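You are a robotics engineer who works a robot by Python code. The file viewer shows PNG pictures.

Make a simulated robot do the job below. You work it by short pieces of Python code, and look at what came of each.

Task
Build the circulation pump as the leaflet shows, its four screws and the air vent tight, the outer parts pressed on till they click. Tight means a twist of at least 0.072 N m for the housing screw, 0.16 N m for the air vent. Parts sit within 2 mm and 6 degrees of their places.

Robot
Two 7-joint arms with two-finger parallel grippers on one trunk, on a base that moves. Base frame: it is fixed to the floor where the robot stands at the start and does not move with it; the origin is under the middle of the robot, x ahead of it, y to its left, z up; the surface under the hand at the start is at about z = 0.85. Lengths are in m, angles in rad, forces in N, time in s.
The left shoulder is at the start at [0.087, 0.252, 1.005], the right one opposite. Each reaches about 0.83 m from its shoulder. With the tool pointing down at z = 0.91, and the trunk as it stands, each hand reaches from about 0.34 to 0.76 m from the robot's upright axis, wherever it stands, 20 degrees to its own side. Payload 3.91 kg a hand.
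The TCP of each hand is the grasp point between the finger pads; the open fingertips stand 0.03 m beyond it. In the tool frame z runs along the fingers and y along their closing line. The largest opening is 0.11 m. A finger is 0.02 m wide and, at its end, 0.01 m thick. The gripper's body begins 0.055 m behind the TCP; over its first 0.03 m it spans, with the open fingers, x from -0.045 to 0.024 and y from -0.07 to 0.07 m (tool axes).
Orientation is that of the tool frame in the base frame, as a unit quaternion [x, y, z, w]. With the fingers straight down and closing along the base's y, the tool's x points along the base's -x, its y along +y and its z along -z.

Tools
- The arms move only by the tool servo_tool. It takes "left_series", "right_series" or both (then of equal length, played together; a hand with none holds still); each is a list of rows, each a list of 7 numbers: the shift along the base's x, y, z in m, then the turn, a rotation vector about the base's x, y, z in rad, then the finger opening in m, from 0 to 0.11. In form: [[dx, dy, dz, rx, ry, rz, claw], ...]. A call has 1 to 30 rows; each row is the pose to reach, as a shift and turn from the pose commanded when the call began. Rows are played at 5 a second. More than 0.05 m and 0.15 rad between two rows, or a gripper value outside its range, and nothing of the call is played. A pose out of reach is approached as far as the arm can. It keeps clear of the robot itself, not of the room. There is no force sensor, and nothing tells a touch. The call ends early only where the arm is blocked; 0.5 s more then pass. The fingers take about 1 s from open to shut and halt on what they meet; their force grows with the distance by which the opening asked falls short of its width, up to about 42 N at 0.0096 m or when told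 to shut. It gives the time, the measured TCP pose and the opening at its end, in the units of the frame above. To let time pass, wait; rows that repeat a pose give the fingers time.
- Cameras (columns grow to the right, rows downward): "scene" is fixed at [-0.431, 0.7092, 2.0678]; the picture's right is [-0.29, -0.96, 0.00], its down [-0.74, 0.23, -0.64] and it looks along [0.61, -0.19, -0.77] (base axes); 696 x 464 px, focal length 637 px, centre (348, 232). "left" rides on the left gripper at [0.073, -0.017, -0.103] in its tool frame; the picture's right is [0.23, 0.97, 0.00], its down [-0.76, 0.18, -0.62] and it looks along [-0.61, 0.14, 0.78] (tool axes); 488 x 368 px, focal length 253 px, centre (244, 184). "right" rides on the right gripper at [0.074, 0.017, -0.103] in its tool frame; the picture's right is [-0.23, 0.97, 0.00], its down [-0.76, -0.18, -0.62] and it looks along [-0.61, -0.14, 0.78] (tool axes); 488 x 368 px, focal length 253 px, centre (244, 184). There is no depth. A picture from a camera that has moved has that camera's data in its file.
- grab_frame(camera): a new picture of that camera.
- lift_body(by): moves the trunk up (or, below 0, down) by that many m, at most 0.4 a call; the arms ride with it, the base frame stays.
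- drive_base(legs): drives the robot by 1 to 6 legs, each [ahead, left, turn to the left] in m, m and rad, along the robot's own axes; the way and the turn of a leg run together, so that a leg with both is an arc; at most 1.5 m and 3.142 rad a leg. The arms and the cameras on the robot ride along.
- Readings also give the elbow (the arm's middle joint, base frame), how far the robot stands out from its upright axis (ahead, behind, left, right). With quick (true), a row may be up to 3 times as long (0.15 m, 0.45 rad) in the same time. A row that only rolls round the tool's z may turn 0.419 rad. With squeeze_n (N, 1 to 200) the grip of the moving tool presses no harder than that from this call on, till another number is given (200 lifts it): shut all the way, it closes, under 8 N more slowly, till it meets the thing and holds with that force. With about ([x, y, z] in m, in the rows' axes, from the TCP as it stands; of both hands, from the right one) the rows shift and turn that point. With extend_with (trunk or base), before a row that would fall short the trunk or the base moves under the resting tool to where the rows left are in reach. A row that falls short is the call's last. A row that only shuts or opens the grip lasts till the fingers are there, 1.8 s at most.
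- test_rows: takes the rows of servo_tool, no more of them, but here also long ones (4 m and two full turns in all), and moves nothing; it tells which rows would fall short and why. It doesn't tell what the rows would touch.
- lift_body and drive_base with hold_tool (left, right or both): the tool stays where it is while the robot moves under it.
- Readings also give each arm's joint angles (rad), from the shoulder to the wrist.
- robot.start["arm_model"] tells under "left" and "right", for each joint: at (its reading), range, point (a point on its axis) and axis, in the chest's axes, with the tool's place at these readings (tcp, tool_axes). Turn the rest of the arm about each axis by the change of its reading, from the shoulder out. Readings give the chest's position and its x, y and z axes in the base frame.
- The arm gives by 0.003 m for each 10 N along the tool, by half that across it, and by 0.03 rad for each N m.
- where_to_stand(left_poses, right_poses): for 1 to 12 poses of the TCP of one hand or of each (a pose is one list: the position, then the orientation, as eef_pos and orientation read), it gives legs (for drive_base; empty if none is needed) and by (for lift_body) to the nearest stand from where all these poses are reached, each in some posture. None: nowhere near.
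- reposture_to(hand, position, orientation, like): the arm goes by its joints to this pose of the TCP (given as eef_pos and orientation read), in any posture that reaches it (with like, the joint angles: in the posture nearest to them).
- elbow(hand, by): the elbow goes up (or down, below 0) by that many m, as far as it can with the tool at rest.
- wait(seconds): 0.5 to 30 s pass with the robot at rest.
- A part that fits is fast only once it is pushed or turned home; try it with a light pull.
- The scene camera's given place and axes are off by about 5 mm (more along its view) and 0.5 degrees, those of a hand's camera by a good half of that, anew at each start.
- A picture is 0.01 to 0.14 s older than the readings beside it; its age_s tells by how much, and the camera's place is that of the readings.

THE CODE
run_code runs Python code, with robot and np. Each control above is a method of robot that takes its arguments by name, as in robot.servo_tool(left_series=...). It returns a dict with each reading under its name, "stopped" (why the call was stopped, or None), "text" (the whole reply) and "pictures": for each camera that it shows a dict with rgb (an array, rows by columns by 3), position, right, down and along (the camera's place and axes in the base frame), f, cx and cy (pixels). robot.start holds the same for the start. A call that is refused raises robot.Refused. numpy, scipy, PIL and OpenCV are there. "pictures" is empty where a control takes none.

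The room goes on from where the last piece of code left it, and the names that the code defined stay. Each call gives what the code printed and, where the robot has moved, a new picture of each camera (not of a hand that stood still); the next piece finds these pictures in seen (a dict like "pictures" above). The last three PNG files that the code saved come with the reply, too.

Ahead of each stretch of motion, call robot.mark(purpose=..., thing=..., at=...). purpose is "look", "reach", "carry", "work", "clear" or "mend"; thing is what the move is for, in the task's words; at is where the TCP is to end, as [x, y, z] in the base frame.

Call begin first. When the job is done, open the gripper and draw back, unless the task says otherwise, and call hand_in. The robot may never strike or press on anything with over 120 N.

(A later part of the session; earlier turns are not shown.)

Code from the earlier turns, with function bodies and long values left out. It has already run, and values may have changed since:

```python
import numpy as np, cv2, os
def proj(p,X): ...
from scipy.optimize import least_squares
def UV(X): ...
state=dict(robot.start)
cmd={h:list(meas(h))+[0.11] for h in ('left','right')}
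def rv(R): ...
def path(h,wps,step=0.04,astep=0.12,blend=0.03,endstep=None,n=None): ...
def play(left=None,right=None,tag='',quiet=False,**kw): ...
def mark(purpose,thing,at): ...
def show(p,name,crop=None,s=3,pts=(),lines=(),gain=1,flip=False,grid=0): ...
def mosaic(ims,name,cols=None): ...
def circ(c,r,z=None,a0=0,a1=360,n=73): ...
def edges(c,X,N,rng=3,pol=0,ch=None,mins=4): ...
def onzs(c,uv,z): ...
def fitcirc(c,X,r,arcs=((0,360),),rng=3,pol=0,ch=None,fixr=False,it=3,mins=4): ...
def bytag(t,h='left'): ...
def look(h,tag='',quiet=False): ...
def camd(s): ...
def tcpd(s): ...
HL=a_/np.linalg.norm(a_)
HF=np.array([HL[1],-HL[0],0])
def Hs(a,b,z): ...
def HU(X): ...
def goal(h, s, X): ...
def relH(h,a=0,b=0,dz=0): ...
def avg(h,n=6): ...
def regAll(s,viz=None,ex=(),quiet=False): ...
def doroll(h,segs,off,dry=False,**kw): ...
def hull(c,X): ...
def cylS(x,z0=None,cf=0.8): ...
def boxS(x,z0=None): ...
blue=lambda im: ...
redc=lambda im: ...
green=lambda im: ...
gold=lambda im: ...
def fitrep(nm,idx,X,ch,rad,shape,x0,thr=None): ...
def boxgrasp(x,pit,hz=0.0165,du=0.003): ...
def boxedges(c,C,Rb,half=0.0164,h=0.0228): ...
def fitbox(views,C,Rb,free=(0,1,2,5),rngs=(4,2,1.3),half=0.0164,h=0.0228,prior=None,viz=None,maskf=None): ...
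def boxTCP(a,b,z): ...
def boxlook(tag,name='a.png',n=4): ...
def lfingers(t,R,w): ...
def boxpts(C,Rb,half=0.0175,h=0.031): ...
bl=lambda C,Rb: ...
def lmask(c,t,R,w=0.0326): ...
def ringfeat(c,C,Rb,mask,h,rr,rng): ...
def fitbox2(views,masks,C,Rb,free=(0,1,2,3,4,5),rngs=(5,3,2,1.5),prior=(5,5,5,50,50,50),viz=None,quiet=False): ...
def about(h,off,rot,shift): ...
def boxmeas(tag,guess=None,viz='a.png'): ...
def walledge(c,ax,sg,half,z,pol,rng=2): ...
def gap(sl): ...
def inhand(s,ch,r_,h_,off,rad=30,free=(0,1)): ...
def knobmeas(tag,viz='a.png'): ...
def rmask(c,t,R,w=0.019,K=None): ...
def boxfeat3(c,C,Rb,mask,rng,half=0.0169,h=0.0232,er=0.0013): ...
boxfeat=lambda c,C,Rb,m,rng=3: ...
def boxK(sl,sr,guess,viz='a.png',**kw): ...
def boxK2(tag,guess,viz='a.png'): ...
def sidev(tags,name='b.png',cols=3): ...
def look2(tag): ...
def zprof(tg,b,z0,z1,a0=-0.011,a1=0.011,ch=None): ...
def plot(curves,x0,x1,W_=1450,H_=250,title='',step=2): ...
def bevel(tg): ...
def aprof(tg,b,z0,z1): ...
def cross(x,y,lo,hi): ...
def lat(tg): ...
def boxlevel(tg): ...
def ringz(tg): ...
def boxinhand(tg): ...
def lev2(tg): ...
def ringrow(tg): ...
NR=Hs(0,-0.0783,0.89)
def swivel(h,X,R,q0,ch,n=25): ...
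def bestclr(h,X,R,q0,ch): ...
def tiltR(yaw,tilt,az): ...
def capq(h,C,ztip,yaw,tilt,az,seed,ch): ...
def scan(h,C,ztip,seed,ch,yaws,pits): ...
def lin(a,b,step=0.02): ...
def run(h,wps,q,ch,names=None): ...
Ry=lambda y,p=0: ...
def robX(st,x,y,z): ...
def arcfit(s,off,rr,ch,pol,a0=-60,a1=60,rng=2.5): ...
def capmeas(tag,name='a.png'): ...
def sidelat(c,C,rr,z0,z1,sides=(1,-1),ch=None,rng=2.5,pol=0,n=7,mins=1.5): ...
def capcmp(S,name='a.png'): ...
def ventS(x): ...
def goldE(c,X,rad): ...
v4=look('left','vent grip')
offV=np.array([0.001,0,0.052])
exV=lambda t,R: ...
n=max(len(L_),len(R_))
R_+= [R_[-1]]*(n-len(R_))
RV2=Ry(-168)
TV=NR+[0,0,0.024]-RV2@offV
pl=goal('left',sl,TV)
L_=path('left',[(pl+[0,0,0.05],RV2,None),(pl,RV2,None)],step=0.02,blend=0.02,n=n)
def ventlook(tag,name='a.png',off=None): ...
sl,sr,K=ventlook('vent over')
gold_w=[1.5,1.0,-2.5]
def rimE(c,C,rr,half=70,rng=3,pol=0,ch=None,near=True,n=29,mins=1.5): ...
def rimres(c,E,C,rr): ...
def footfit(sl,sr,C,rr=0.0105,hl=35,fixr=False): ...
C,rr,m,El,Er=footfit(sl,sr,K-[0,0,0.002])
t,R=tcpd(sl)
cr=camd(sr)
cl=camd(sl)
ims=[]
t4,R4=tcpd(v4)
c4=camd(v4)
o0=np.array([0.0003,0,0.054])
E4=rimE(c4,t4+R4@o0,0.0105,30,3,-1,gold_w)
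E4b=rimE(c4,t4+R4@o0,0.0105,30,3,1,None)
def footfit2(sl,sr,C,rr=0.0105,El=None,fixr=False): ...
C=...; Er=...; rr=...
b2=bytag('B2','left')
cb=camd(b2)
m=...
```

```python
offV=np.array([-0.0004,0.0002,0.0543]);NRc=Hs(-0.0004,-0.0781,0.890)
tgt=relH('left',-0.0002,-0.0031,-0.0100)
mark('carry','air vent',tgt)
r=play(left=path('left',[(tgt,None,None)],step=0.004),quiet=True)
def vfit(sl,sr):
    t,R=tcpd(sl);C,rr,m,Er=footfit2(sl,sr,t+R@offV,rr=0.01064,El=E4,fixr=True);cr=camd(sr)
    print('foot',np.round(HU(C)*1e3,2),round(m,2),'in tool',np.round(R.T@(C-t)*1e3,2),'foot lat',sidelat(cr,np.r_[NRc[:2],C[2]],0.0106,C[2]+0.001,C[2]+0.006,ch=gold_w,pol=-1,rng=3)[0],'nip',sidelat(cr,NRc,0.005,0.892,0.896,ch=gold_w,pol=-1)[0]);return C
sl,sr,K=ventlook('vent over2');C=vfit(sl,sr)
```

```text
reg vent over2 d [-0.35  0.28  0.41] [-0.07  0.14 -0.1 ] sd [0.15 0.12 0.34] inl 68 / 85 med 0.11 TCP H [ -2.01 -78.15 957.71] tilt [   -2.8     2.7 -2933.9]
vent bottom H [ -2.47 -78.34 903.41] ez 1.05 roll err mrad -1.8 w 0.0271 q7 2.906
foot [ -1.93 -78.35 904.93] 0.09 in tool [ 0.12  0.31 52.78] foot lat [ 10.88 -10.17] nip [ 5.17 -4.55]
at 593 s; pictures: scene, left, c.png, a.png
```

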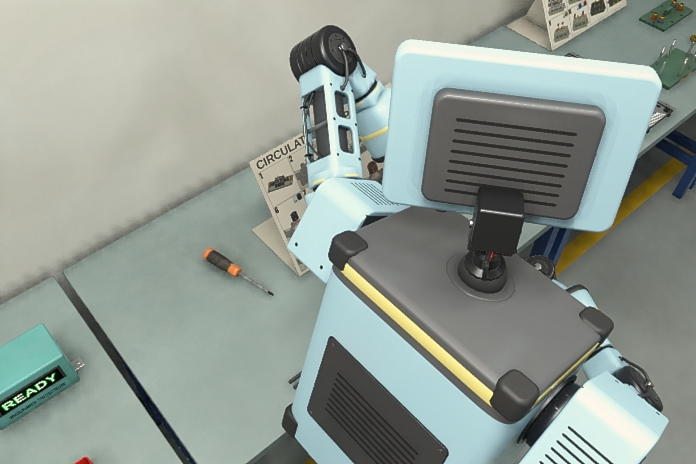

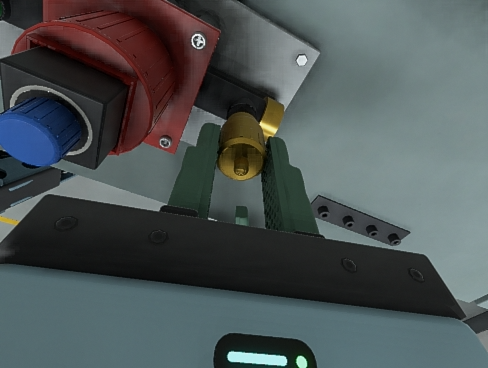

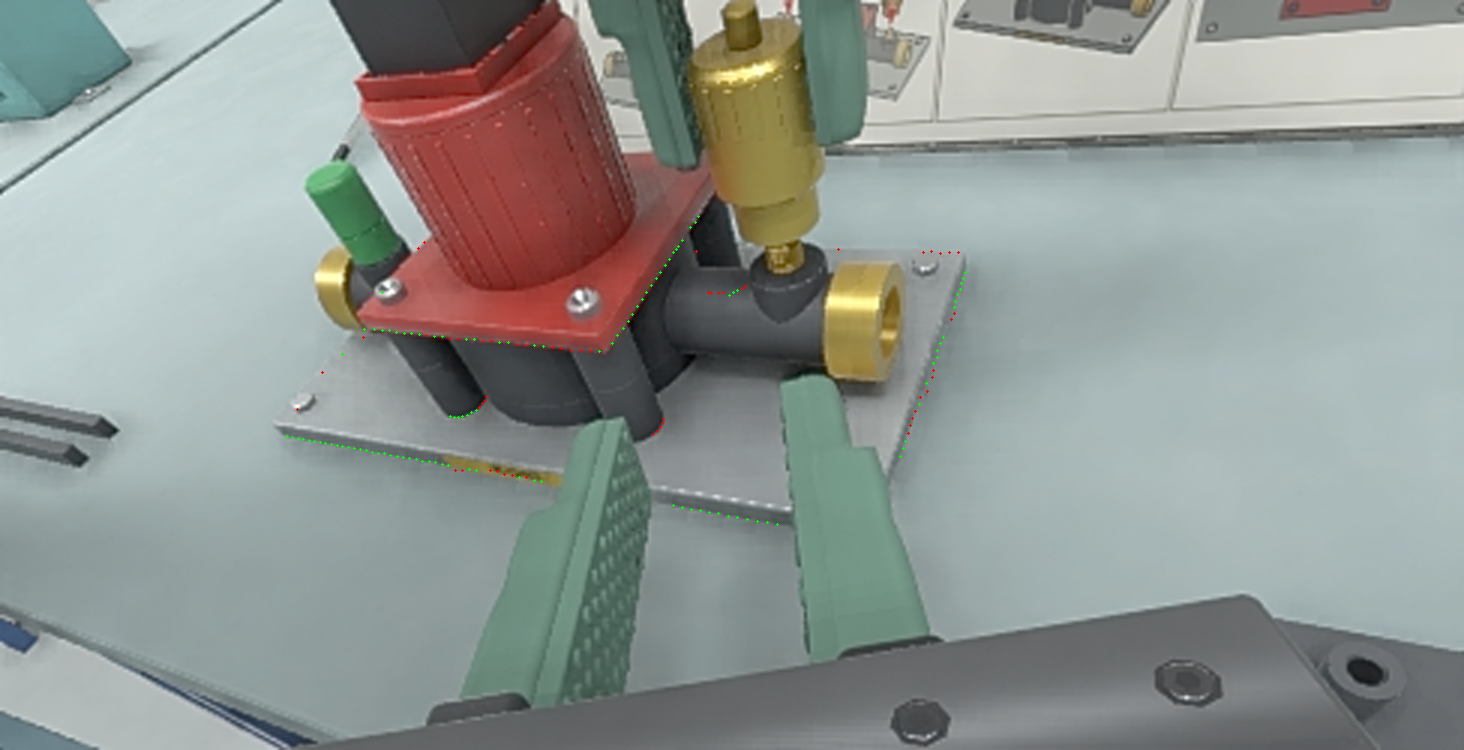

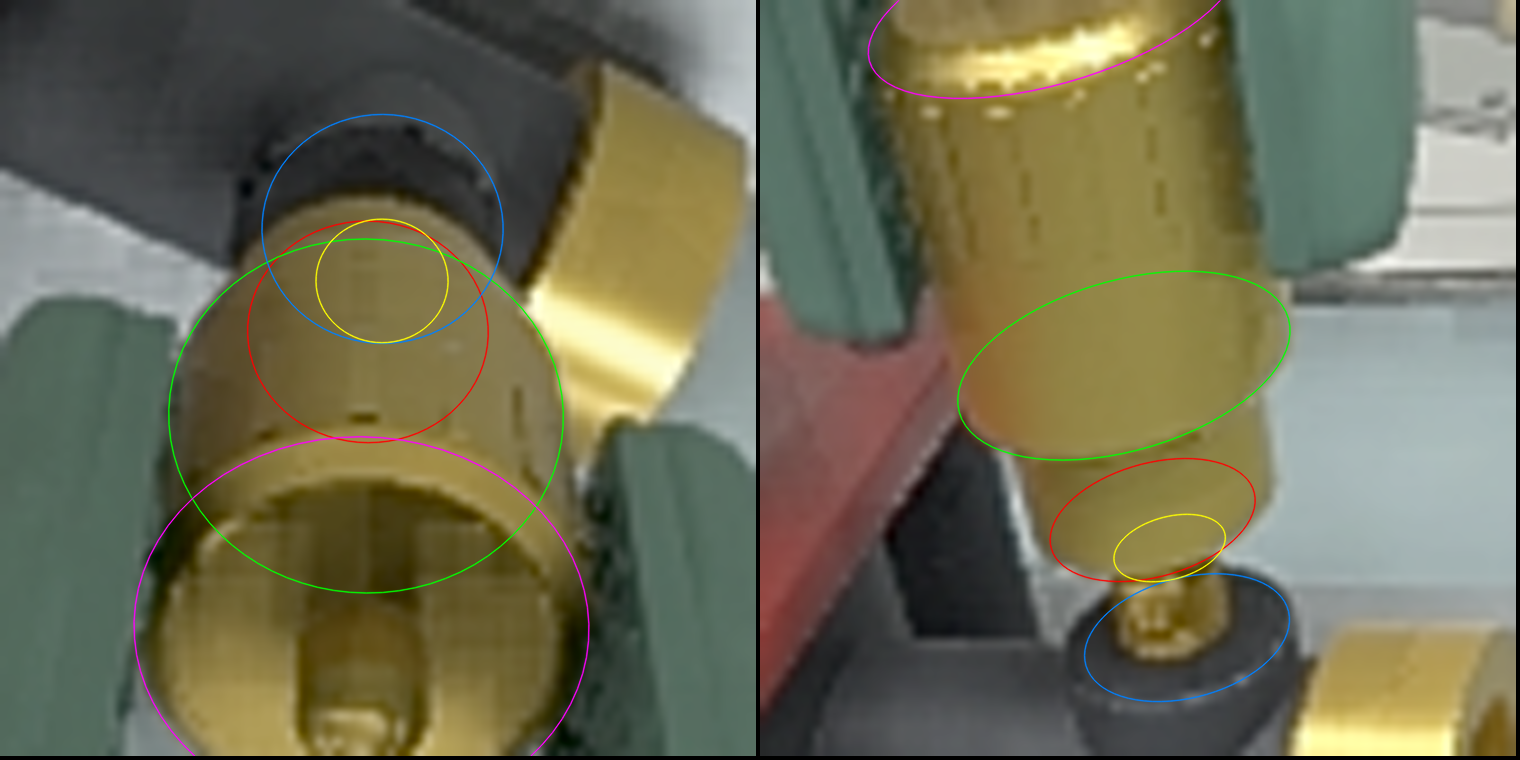

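```python
offV=np.array([-0.0001,0.0002,0.0535])
tgt=relH('left',0.0016,0.0004,-0.003)
mark('carry','air vent',tgt)
r=play(left=path('left',[(tgt,None,None)],step=0.002),quiet=True)
sl,sr,K=ventlook('vent over3');C=vfit(sl,sr)
```

```text
reg vent over3 d [-0.45 -0.04  0.85] [-0.6   0.05 -0.31] sd [0.15 0.13 0.39] inl 54 / 87 med 0.23 TCP H [  0.95 -78.15 954.08] tilt [   -1.5     5.  -2933.6]
vent bottom H [  0.82 -78.19 900.58] ez 0.41 roll err mrad -1.4 w 0.0271 q7 2.908
foot [  0.59 -78.02 900.51] 0.11 in tool [-0.3  -0.02 53.57] foot lat [ 10.2  -10.58] nip [ 5.77 -4.77]
at 594 s; pictures: scene, left, c.png, a.png
```

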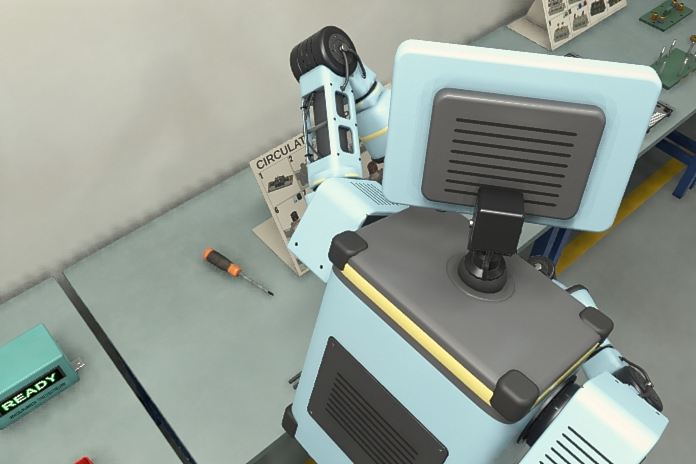

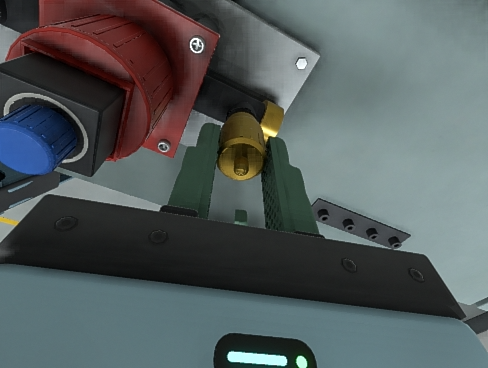

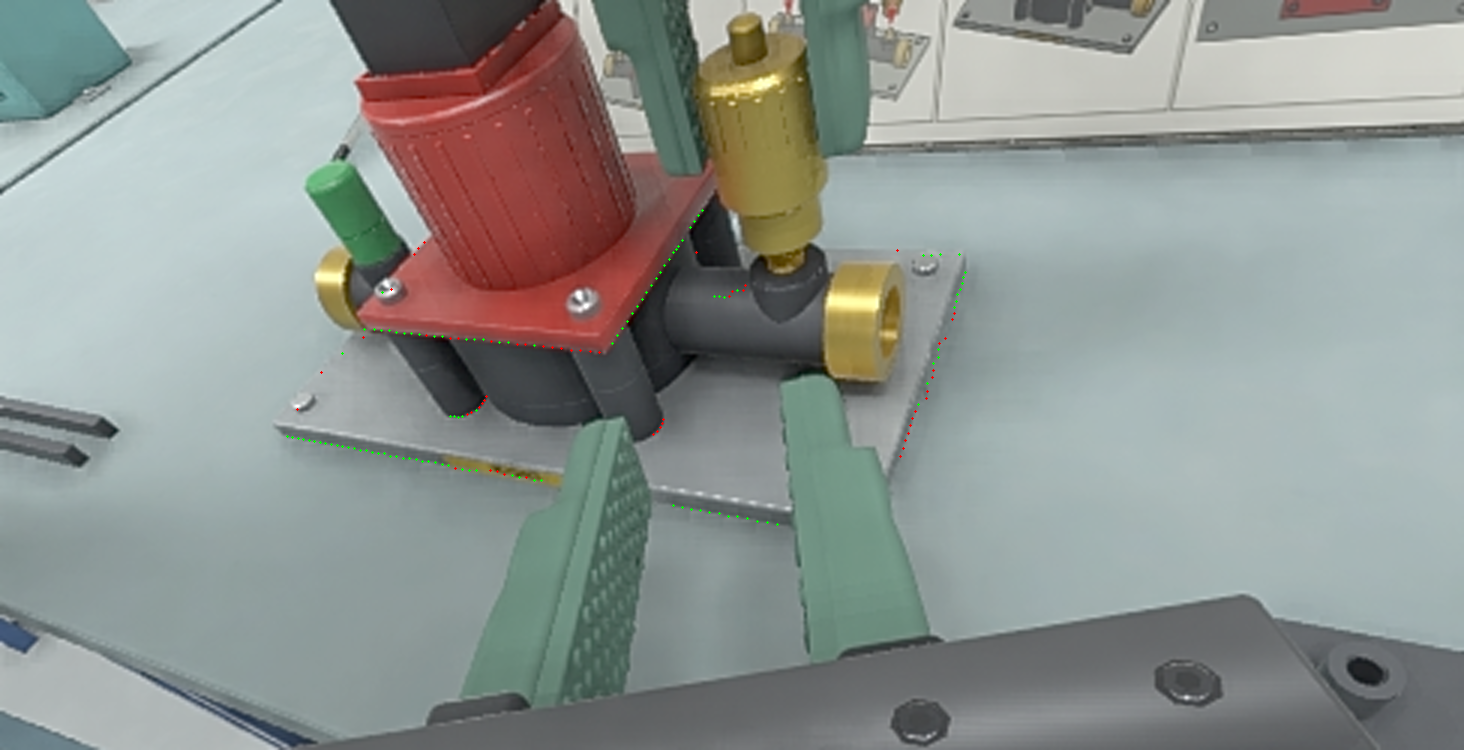

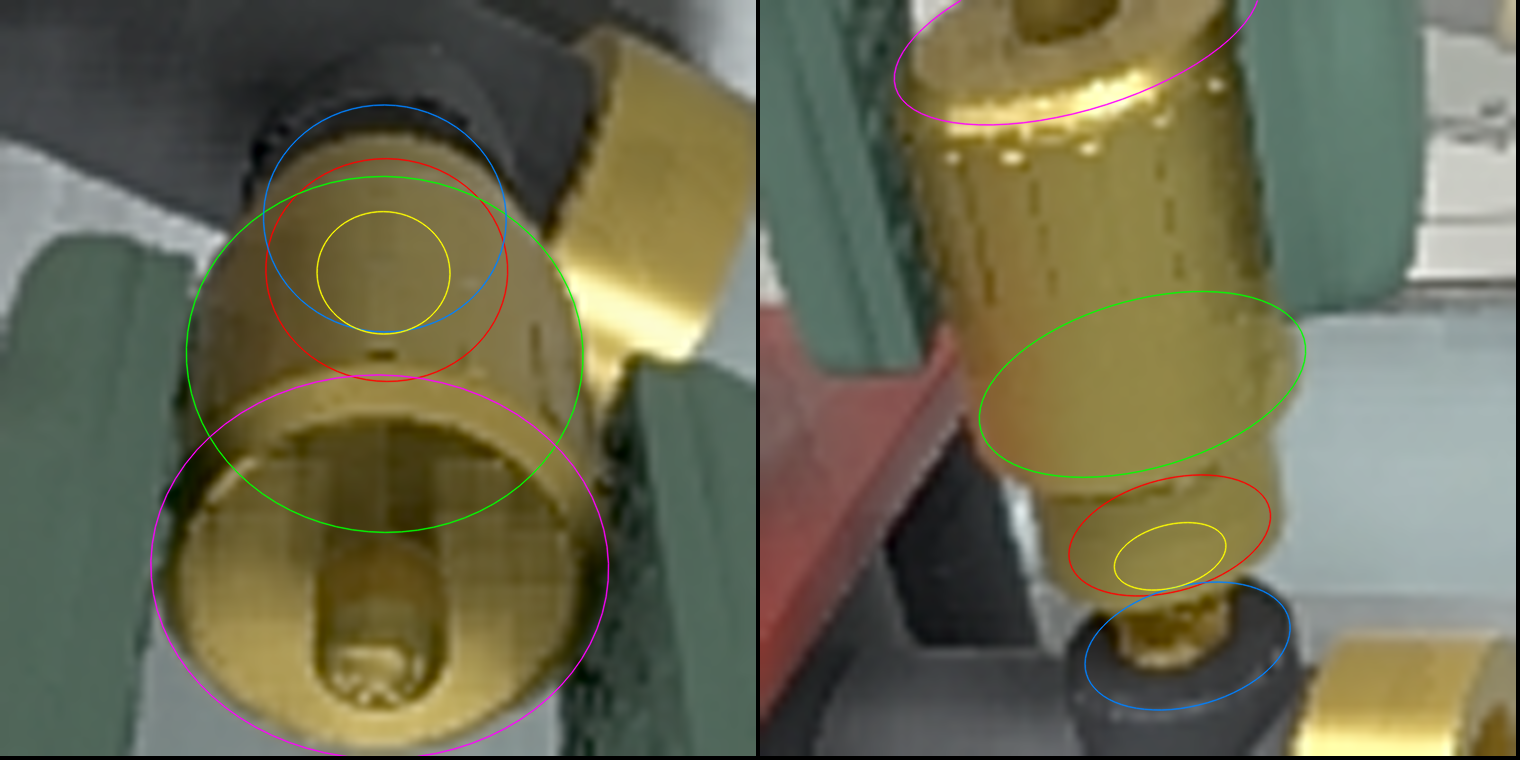

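```python
tgt=relH('left',-0.0007,0.0002,-0.0065)
mark('carry','air vent',tgt)
r=play(left=path('left',[(relH('left',-0.0007,0.0002,-0.0008),None,None),(tgt,None,None)],step=0.002,blend=0.0005),quiet=True)
sl,sr,K=ventlook('vent in1');C=vfit(sl,sr)
```

```text
reg vent in1 d [ 0.21 -0.24  0.38] [-0.32 -0.06  0.15] sd [0.15 0.12 0.37] inl 53 / 81 med 0.18 TCP H [  0.13 -77.66 949.27] tilt [   -4.3     6.5 -2934.2]
vent bottom H [ -0.11 -77.66 895.77] ez 2.1 roll err mrad -2.1 w 0.027 q7 2.918
foot [ -0.52 -77.75 895.05] 0.04 in tool [-0.52  0.2  54.22] foot lat [ 11.02 -10.11] nip [6.87  nan]
at 595 s; pictures: scene, left, c.png, a.png
```

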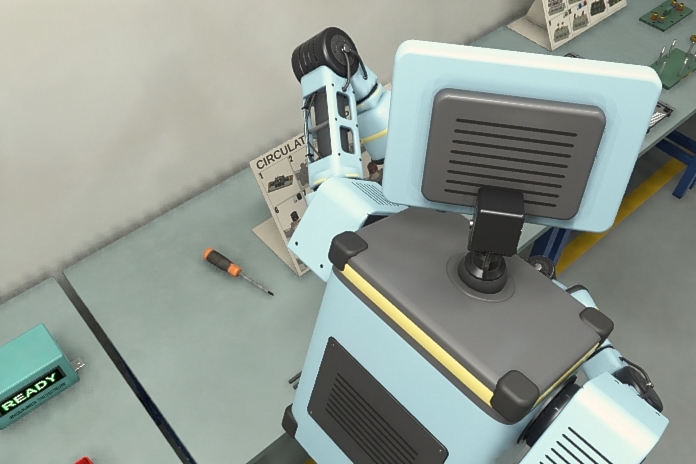

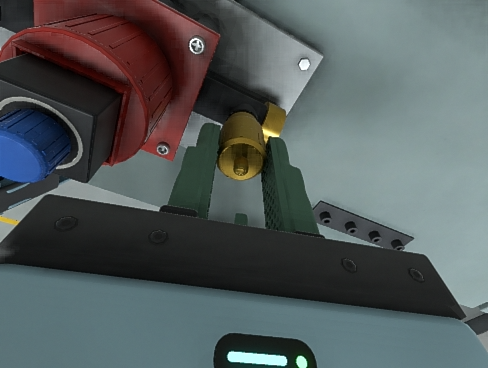

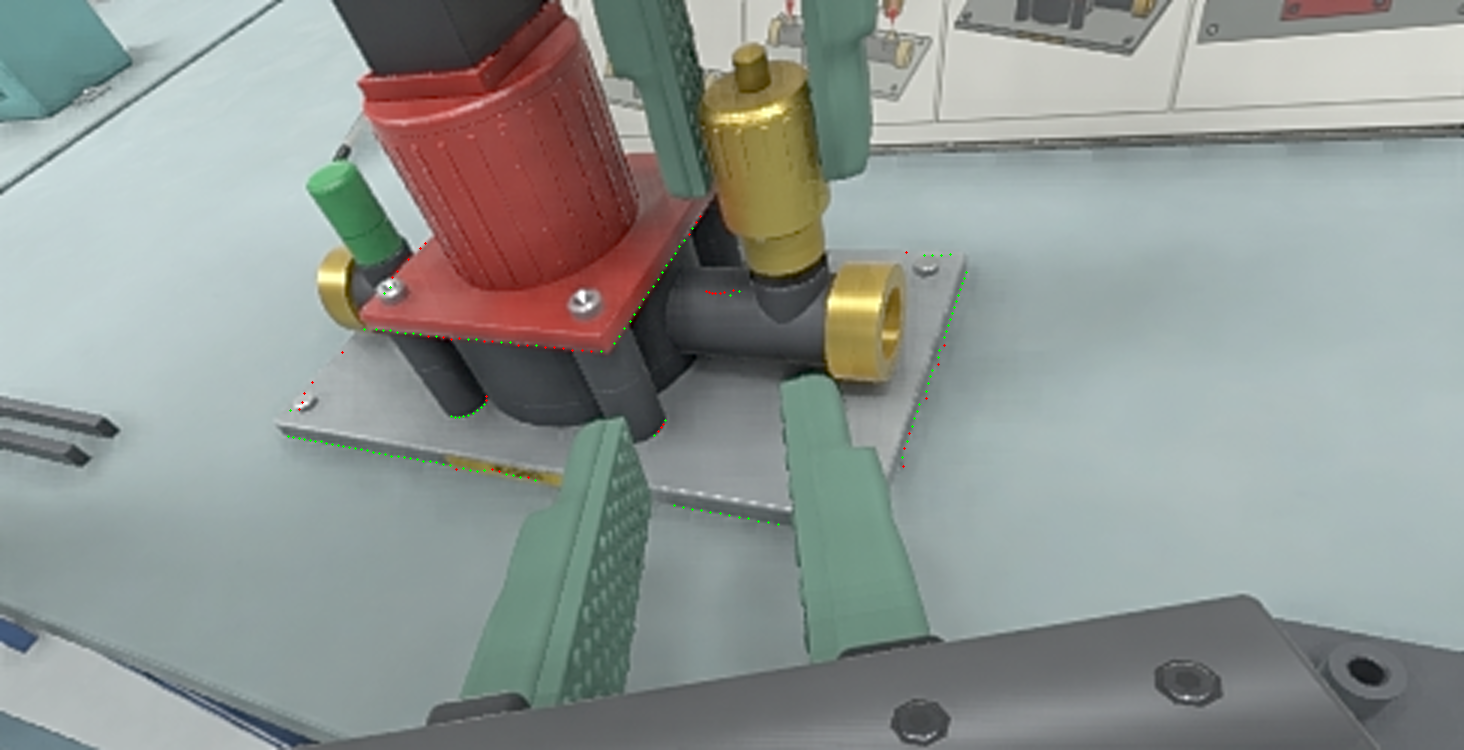

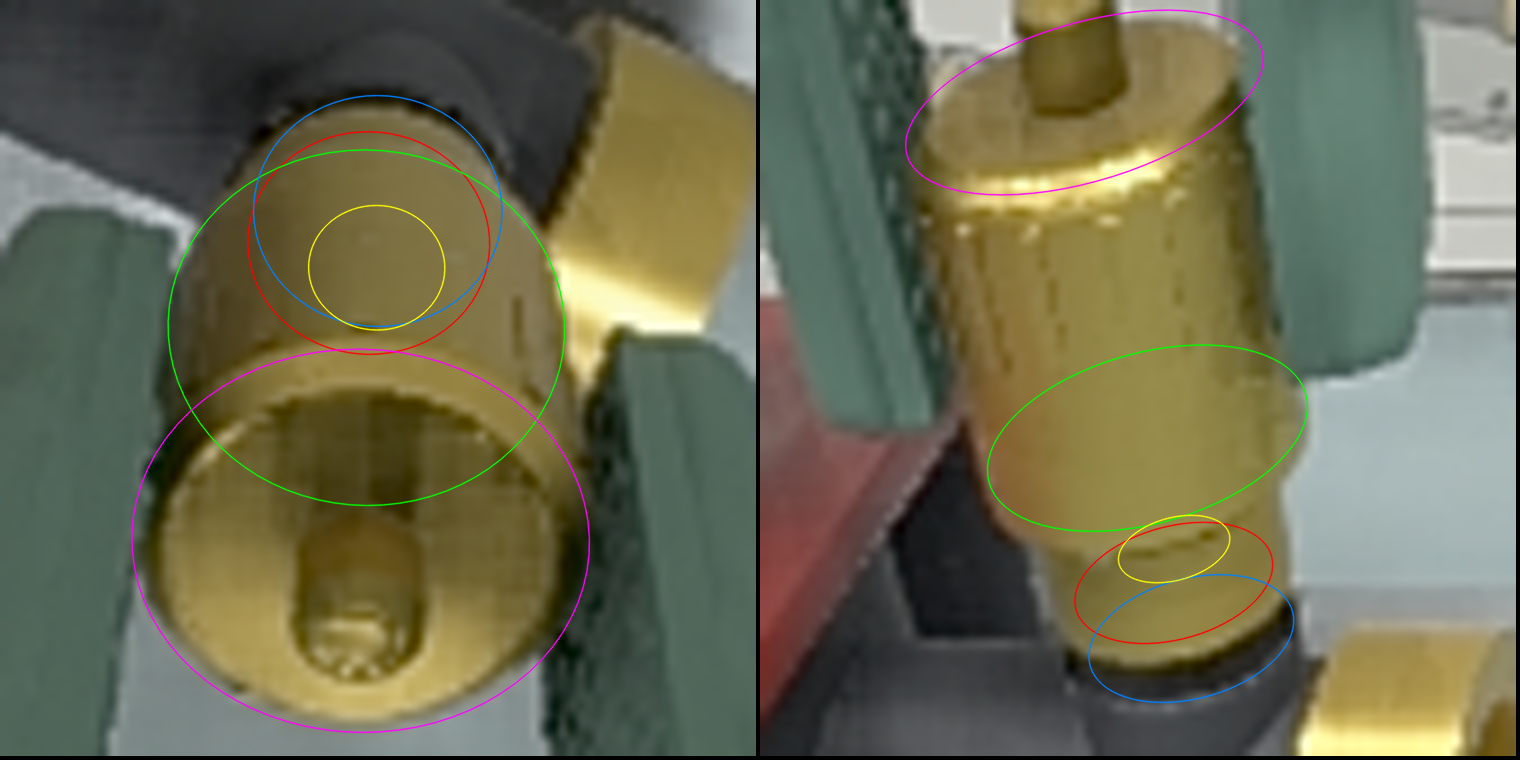

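```python
offV=np.array([-0.0003,0.0002,0.0538])
mark('work','air vent',relH('left',0,0,-0.002))
doroll('left',[(-0.3,-0.0005,2),(-2.84,-0.0012,8)],offV,dry=True)
r=doroll('left',[(-0.3,-0.0005,2),(-2.84,-0.0012,8)],offV)
def gap(sr):
    cr=camd(sr);C=np.r_[NRc[:2],0.893];out=[]
    for ch_,pol,rng in ((gold_w,-1,4),):
        E=rimE(cr,C,0.01064,50,rng,pol,ch_);zs=np.arange(0.886,0.900,0.00005);out.append(zs[np.argmin([abs(np.median(rimres(cr,E,np.r_[C[:2],z],0.01064))) for z in zs])])
    return round(out[0]*1e3,2)
def ventside(tag,name='a.png'):
    sl,sr=look('left',tag,quiet=True),look('right',tag,quiet=True);sr['rgb']=avg('right',6);t,R=sl['_t'],sl['_R']
    regAll(sr,ex=exV(t,R)+lfingers(t,R,sl['w'])[:2],quiet=True)
    print(tag,'foot z',gap(sr),'TCP',np.round(HU(t)*1e3,1),'err',np.round(UV(t-cmd['left'][0])*1e3,1),'rot err',np.round(rv(R@cmd['left'][1].T)*1e3,1),'w',sl['w'],np.round(state['left_joint angles'],2))
    c_=camd(sr);uv=proj(c_,NR+[0,0,0.025]);show(c_,name,(uv[0]-50,uv[1]-45,uv[0]+50,uv[1]+42),9,gain=1.5,lines=[circ(NRc,0.0106,None,150,300)]);return sl,sr
print('before',gap(sr))
sl,sr=ventside('vent half')
```

```text
every row is in reach
before 895.1
vent half foot z 894.5 TCP [ -1.2 -77.9 948.1] err [-0.2  1.4  2.6] rot err [-0.4 -4.1 -4.6] w 0.0267 [-0.39  2.3   0.17  2.39 -1.64  0.74 -0.21]
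at 597 s; pictures: scene, left, a.png
```

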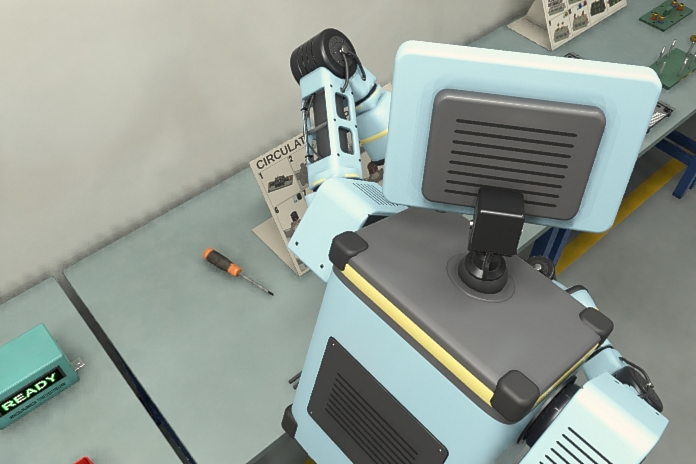

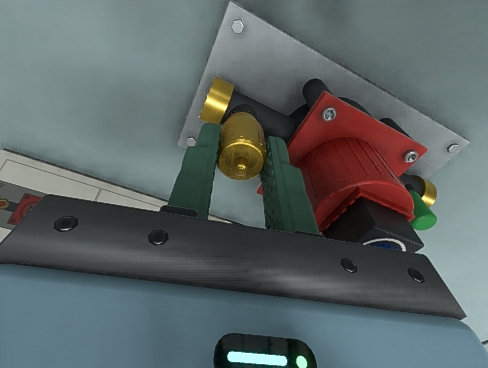

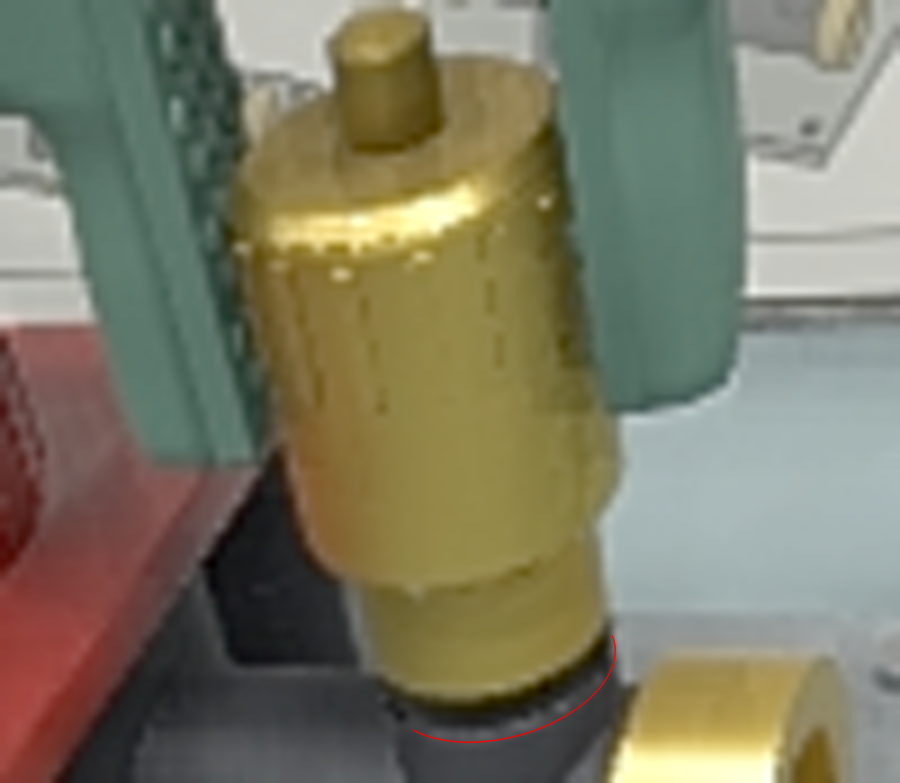

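```python
mark('work','air vent',relH('left',0,0,-0.001))
r=doroll('left',[(-2.7,-0.0008,8)],offV)
sl,sr=ventside('vent turn1')
```

```text
vent turn1 foot z 893.65 TCP [ -0.7 -77.5 946.6] err [-0.   1.2  2. ] rot err [-1.2 -0.4 -0.3] w 0.0267 [-0.4   2.31  0.16  2.39 -1.64  0.72 -2.9 ]
at 599 s; pictures: scene, left, a.png
```

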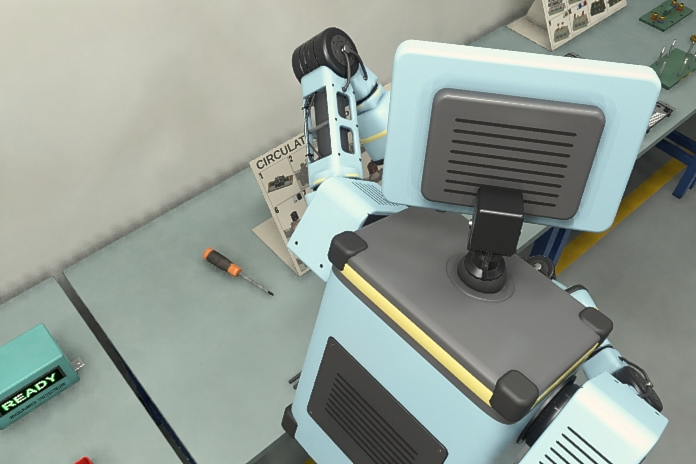

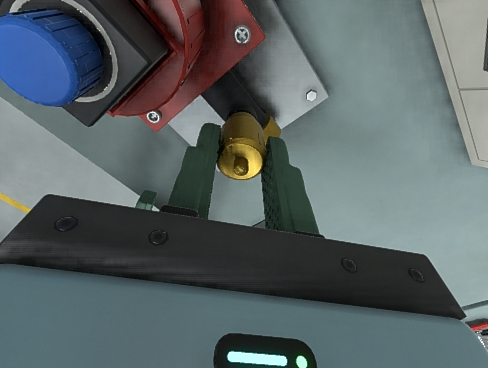

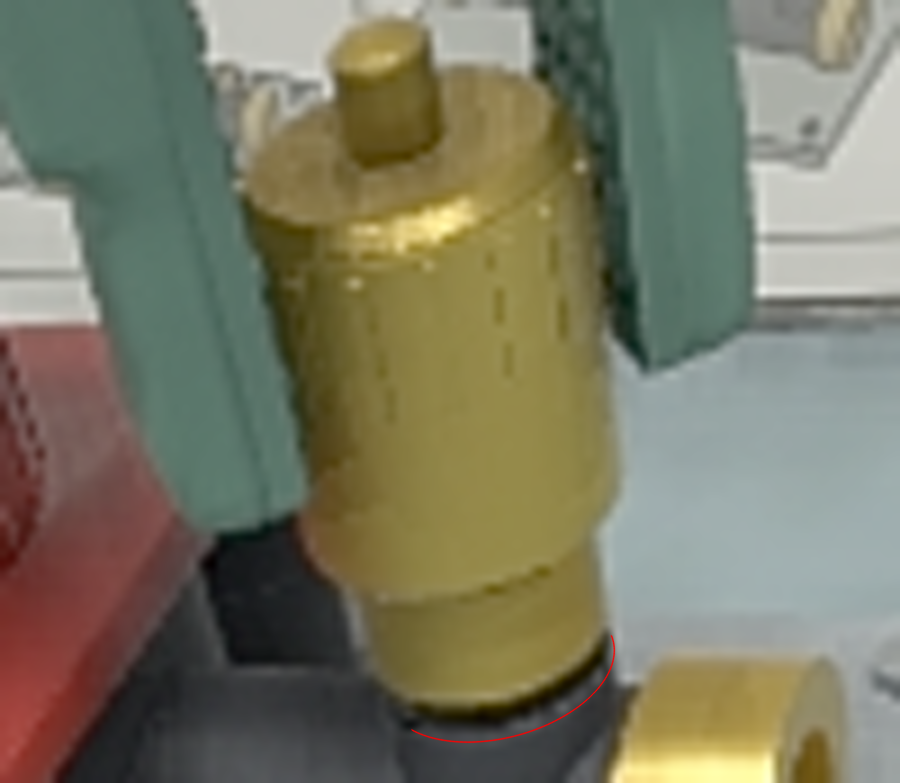

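```python
mark('work','air vent',relH('left',0,0,-0.001))
grip_=lambda w,**kw:play(left=[(cmd['left'][0],cmd['left'][1],w)],quiet=True,**kw)
r=grip_(0.037)
r=doroll('left',[(5.80,0.001,15)],offV)
s_=look('left','vent back')
r=grip_(0.0,squeeze_n=20)
r=doroll('left',[(-0.25,-0.0005,1),(-5.55,-0.0017,16)],offV)
sl,sr=ventside('vent turn2')
```

```text
left vent back TCP [0.4885 0.0977 0.9458] err mm [0.11 0.34 0.14] rot mrad [-1.1 -0.3  3.1] w 0.037
vent turn2 foot z 892.25 TCP [ -0.1 -77.3 944.5] err [0.6 1.4 1. ] rot err [-0.7  0.5  3.7] w 0.0272 [-0.4   2.3   0.16  2.39 -1.65  0.72 -2.89]
at 609 s; pictures: scene, a.png
```

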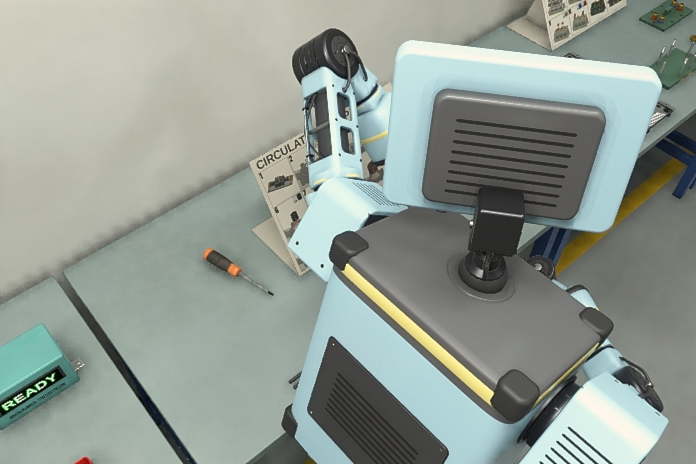

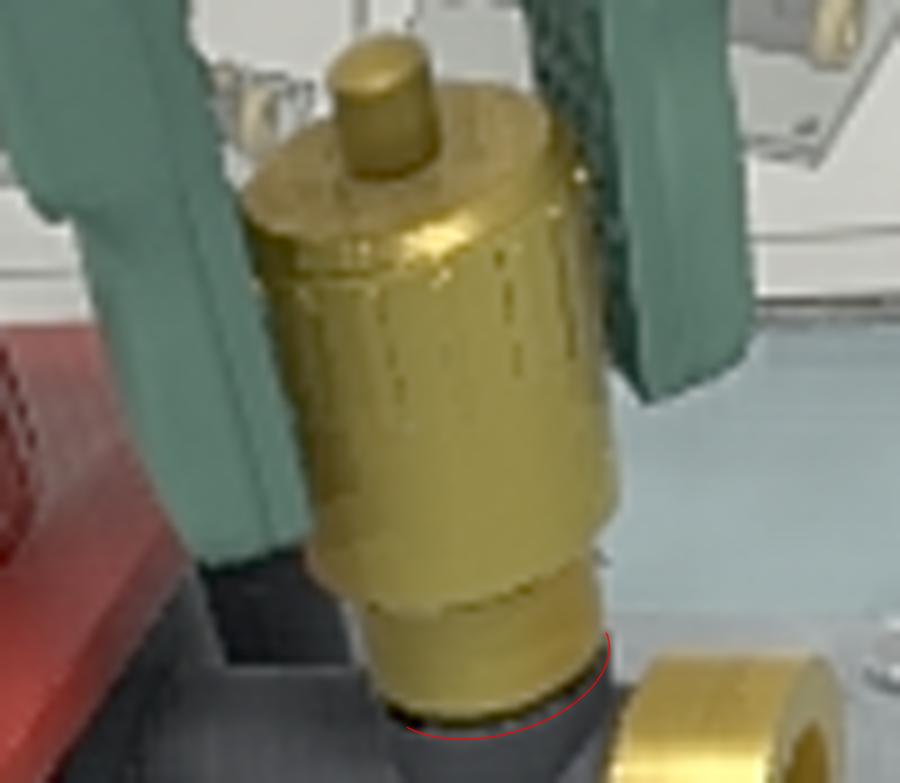

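```python
mark('work','air vent',relH('left',0,0,-0.001))
r=grip_(0.037)
r=doroll('left',[(5.80,0.0006,15)],offV)
s_=look('left','vent back2')
r=grip_(0.0,squeeze_n=20)
A0=look('left','vent grip3');A0['rgb']=avg('left',4)
r=doroll('left',[(-0.25,-0.0004,1),(-3.75,-0.0010,11)],offV)
sl,sr=ventside('vent turn3a');sl['rgb']=avg('left',4);A1=sl
mosaic([show(camd(s),None,(205,105,280,190),9,gain=1.4) for s in (A0,A1)],'b.png')
```

```text
left vent back2 TCP [0.4886 0.098  0.9458] err mm [0.3  0.65 1.71] rot mrad [-1.5  3.6  1. ] w 0.037
left vent grip3 TCP [0.4887 0.0984 0.9457] err mm [0.37 1.07 1.61] rot mrad [-0.9  3.7  2.5] w 0.0271
vent turn3a foot z 891.3 TCP [ -0.4 -78.7 944.9] err [0.8 0.3 2.3] rot err [-0.5 -5.4 -3.7] w 0.0271 [-0.42  2.22  0.22  2.39 -1.68  0.83 -1.1 ]
at 617 s; pictures: scene, left, a.png, b.png
```

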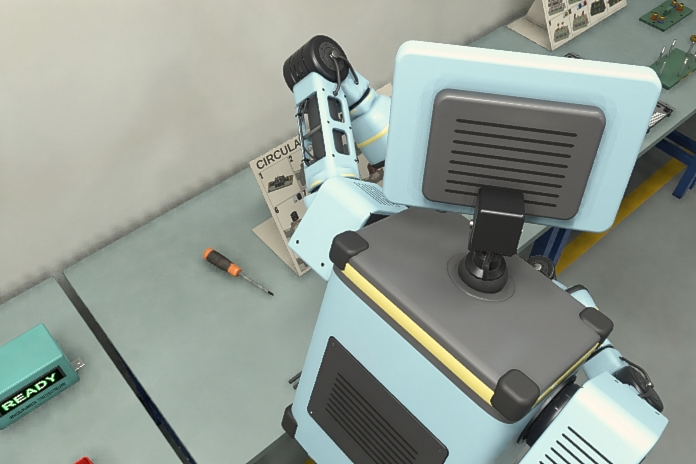

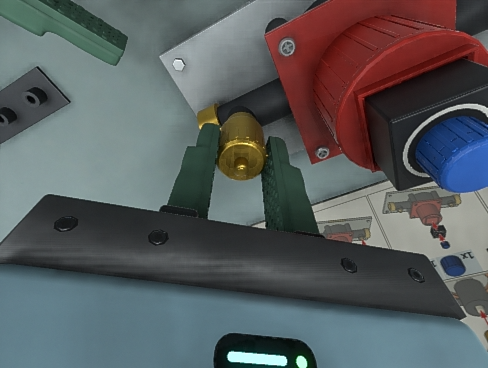

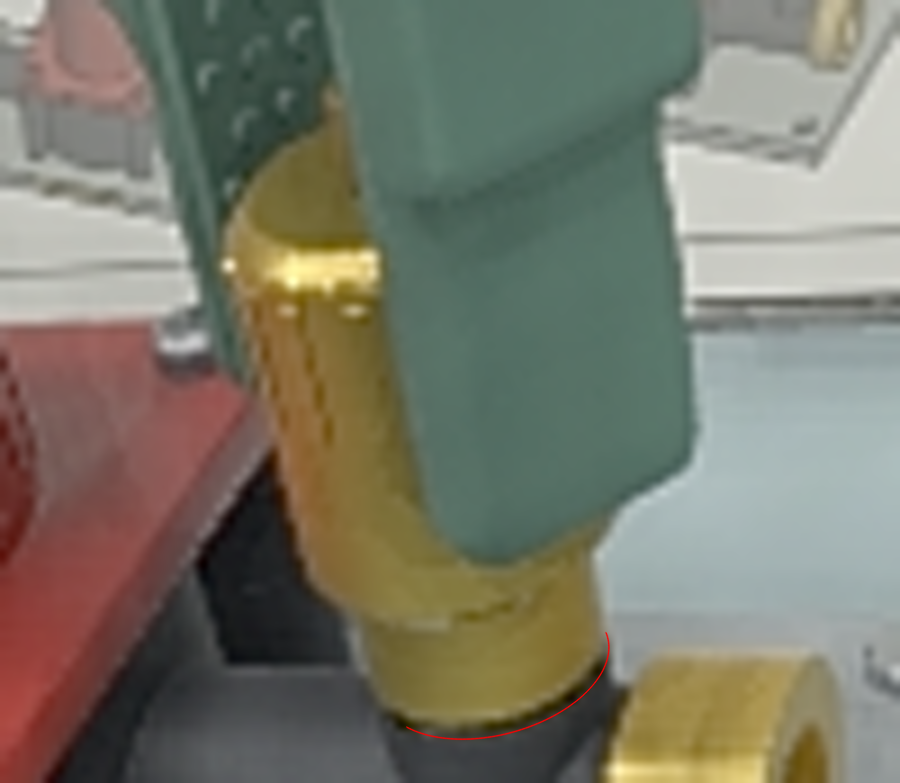

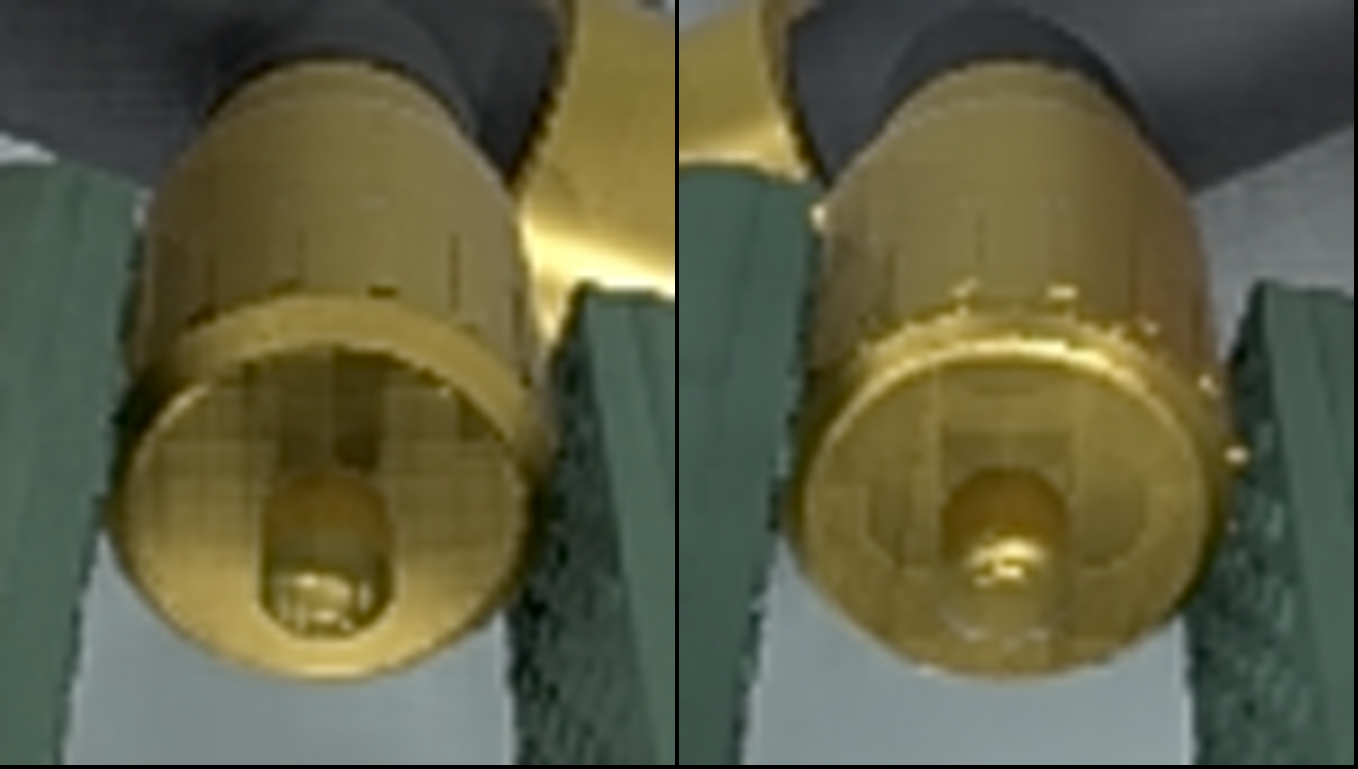

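```python
mark('work','air vent',relH('left',0,0,-0.0003))
r=doroll('left',[(-1.78,-0.0003,6)],offV)
sl,sr=ventside('vent turn3b');sl['rgb']=avg('left',4);A2=sl
mosaic([show(camd(s),None,(205,105,280,190),9,gain=1.4) for s in (A1,A2)],'b.png')
```

```text
vent turn3b foot z 891.1 TCP [  0.4 -78.1 944.5] err [1.1 0.6 2.2] rot err [-2.1 -1.5 -5.1] w 0.0271 [-0.38  2.31  0.15  2.4  -1.65  0.72 -2.88]
at 618 s; pictures: scene, left, a.png, b.png
```

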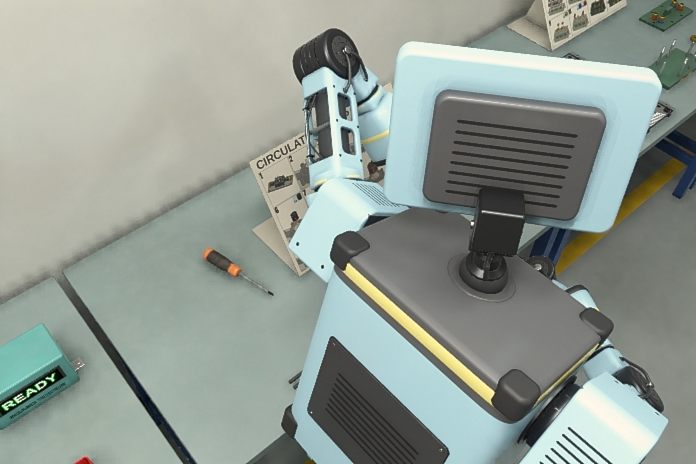

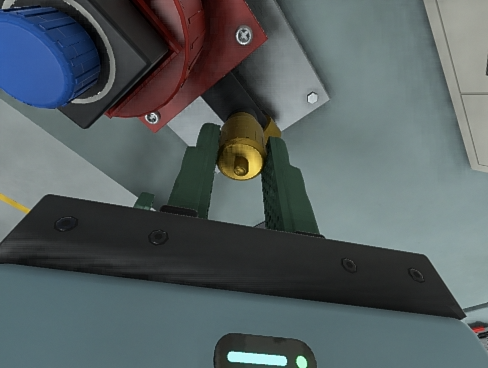

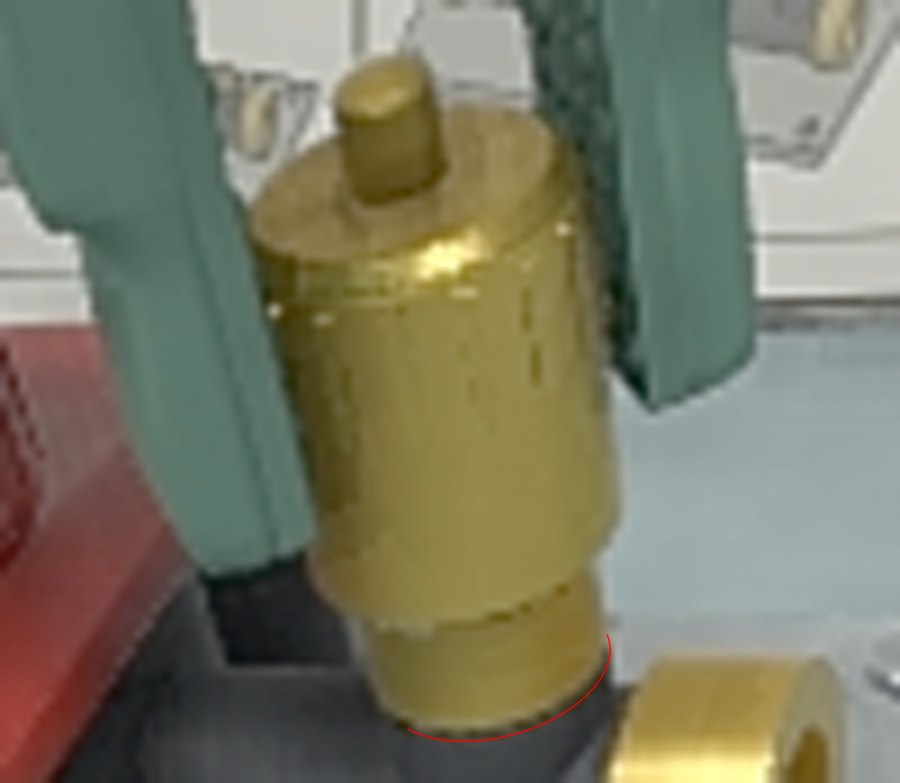

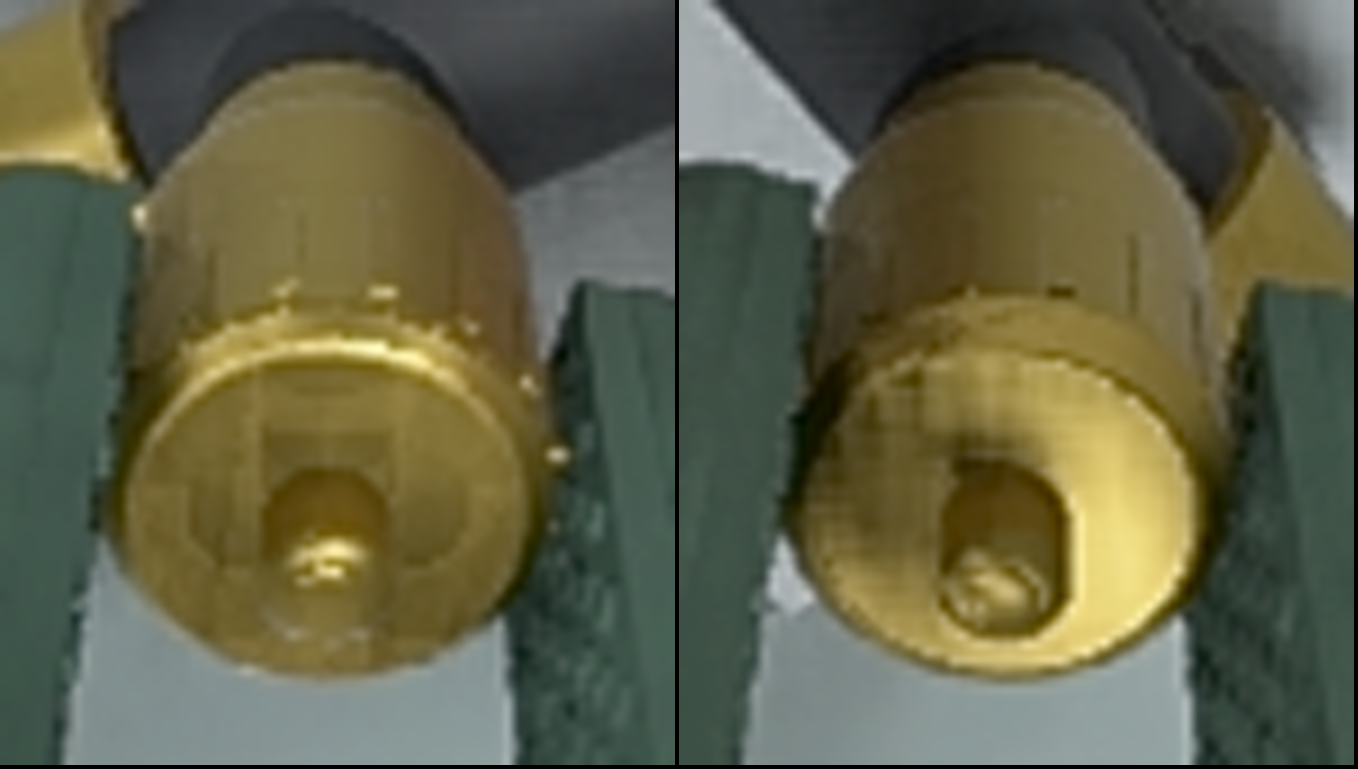

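```python
mark('work','air vent',relH('left',0,0,0.0))
r=grip_(0.037)
r=doroll('left',[(5.76,0.0008,15)],offV)
s_=look('left','vent back3')
r=grip_(0.0,squeeze_n=20)
A0=look('left','vent grip4');A0['rgb']=avg('left',4);As=[A0]
for k in range(2):
    r=doroll('left',[(-0.98,-0.00025,4)],offV)
    s_=look('left','vent t4_%d'%k);s_['rgb']=avg('left',4);As.append(s_)
    wu=rv(s_['_R']@cmd['left'][1].T)[2]*1e3
    if wu>7: break
sl,sr=ventside('vent turn4a')
mosaic([show(camd(s),None,(213,112,272,185),8,gain=1.4) for s in As],'b.png')
```

```text
left vent back3 TCP [0.4889 0.0975 0.944 ] err mm [0.57 0.21 0.83] rot mrad [-1.5 -0.2  3.9] w 0.0369
left vent grip4 TCP [0.4888 0.098  0.944 ] err mm [0.43 0.7  0.82] rot mrad [ 0.2 -0.1  4.2] w 0.027
left vent t4_0 TCP [0.4881 0.0983 0.9431] err mm [-0.34  1.31  0.2 ] rot mrad [0.5 2.  0.4] w 0.0267
left vent t4_1 TCP [0.4882 0.0966 0.9425] err mm [-0.06 -0.12 -0.2 ] rot mrad [-0.1  2.2  7.7] w 0.027
vent turn4a foot z 890.75 TCP [ -0.7 -79.5 942.5] err [-0.1 -0.1 -0.2] rot err [-1.   2.   7.7] w 0.027 [-0.49  2.12  0.32  2.38 -1.7   0.92  0.91]
at 626 s; pictures: scene, left, a.png, b.png
```

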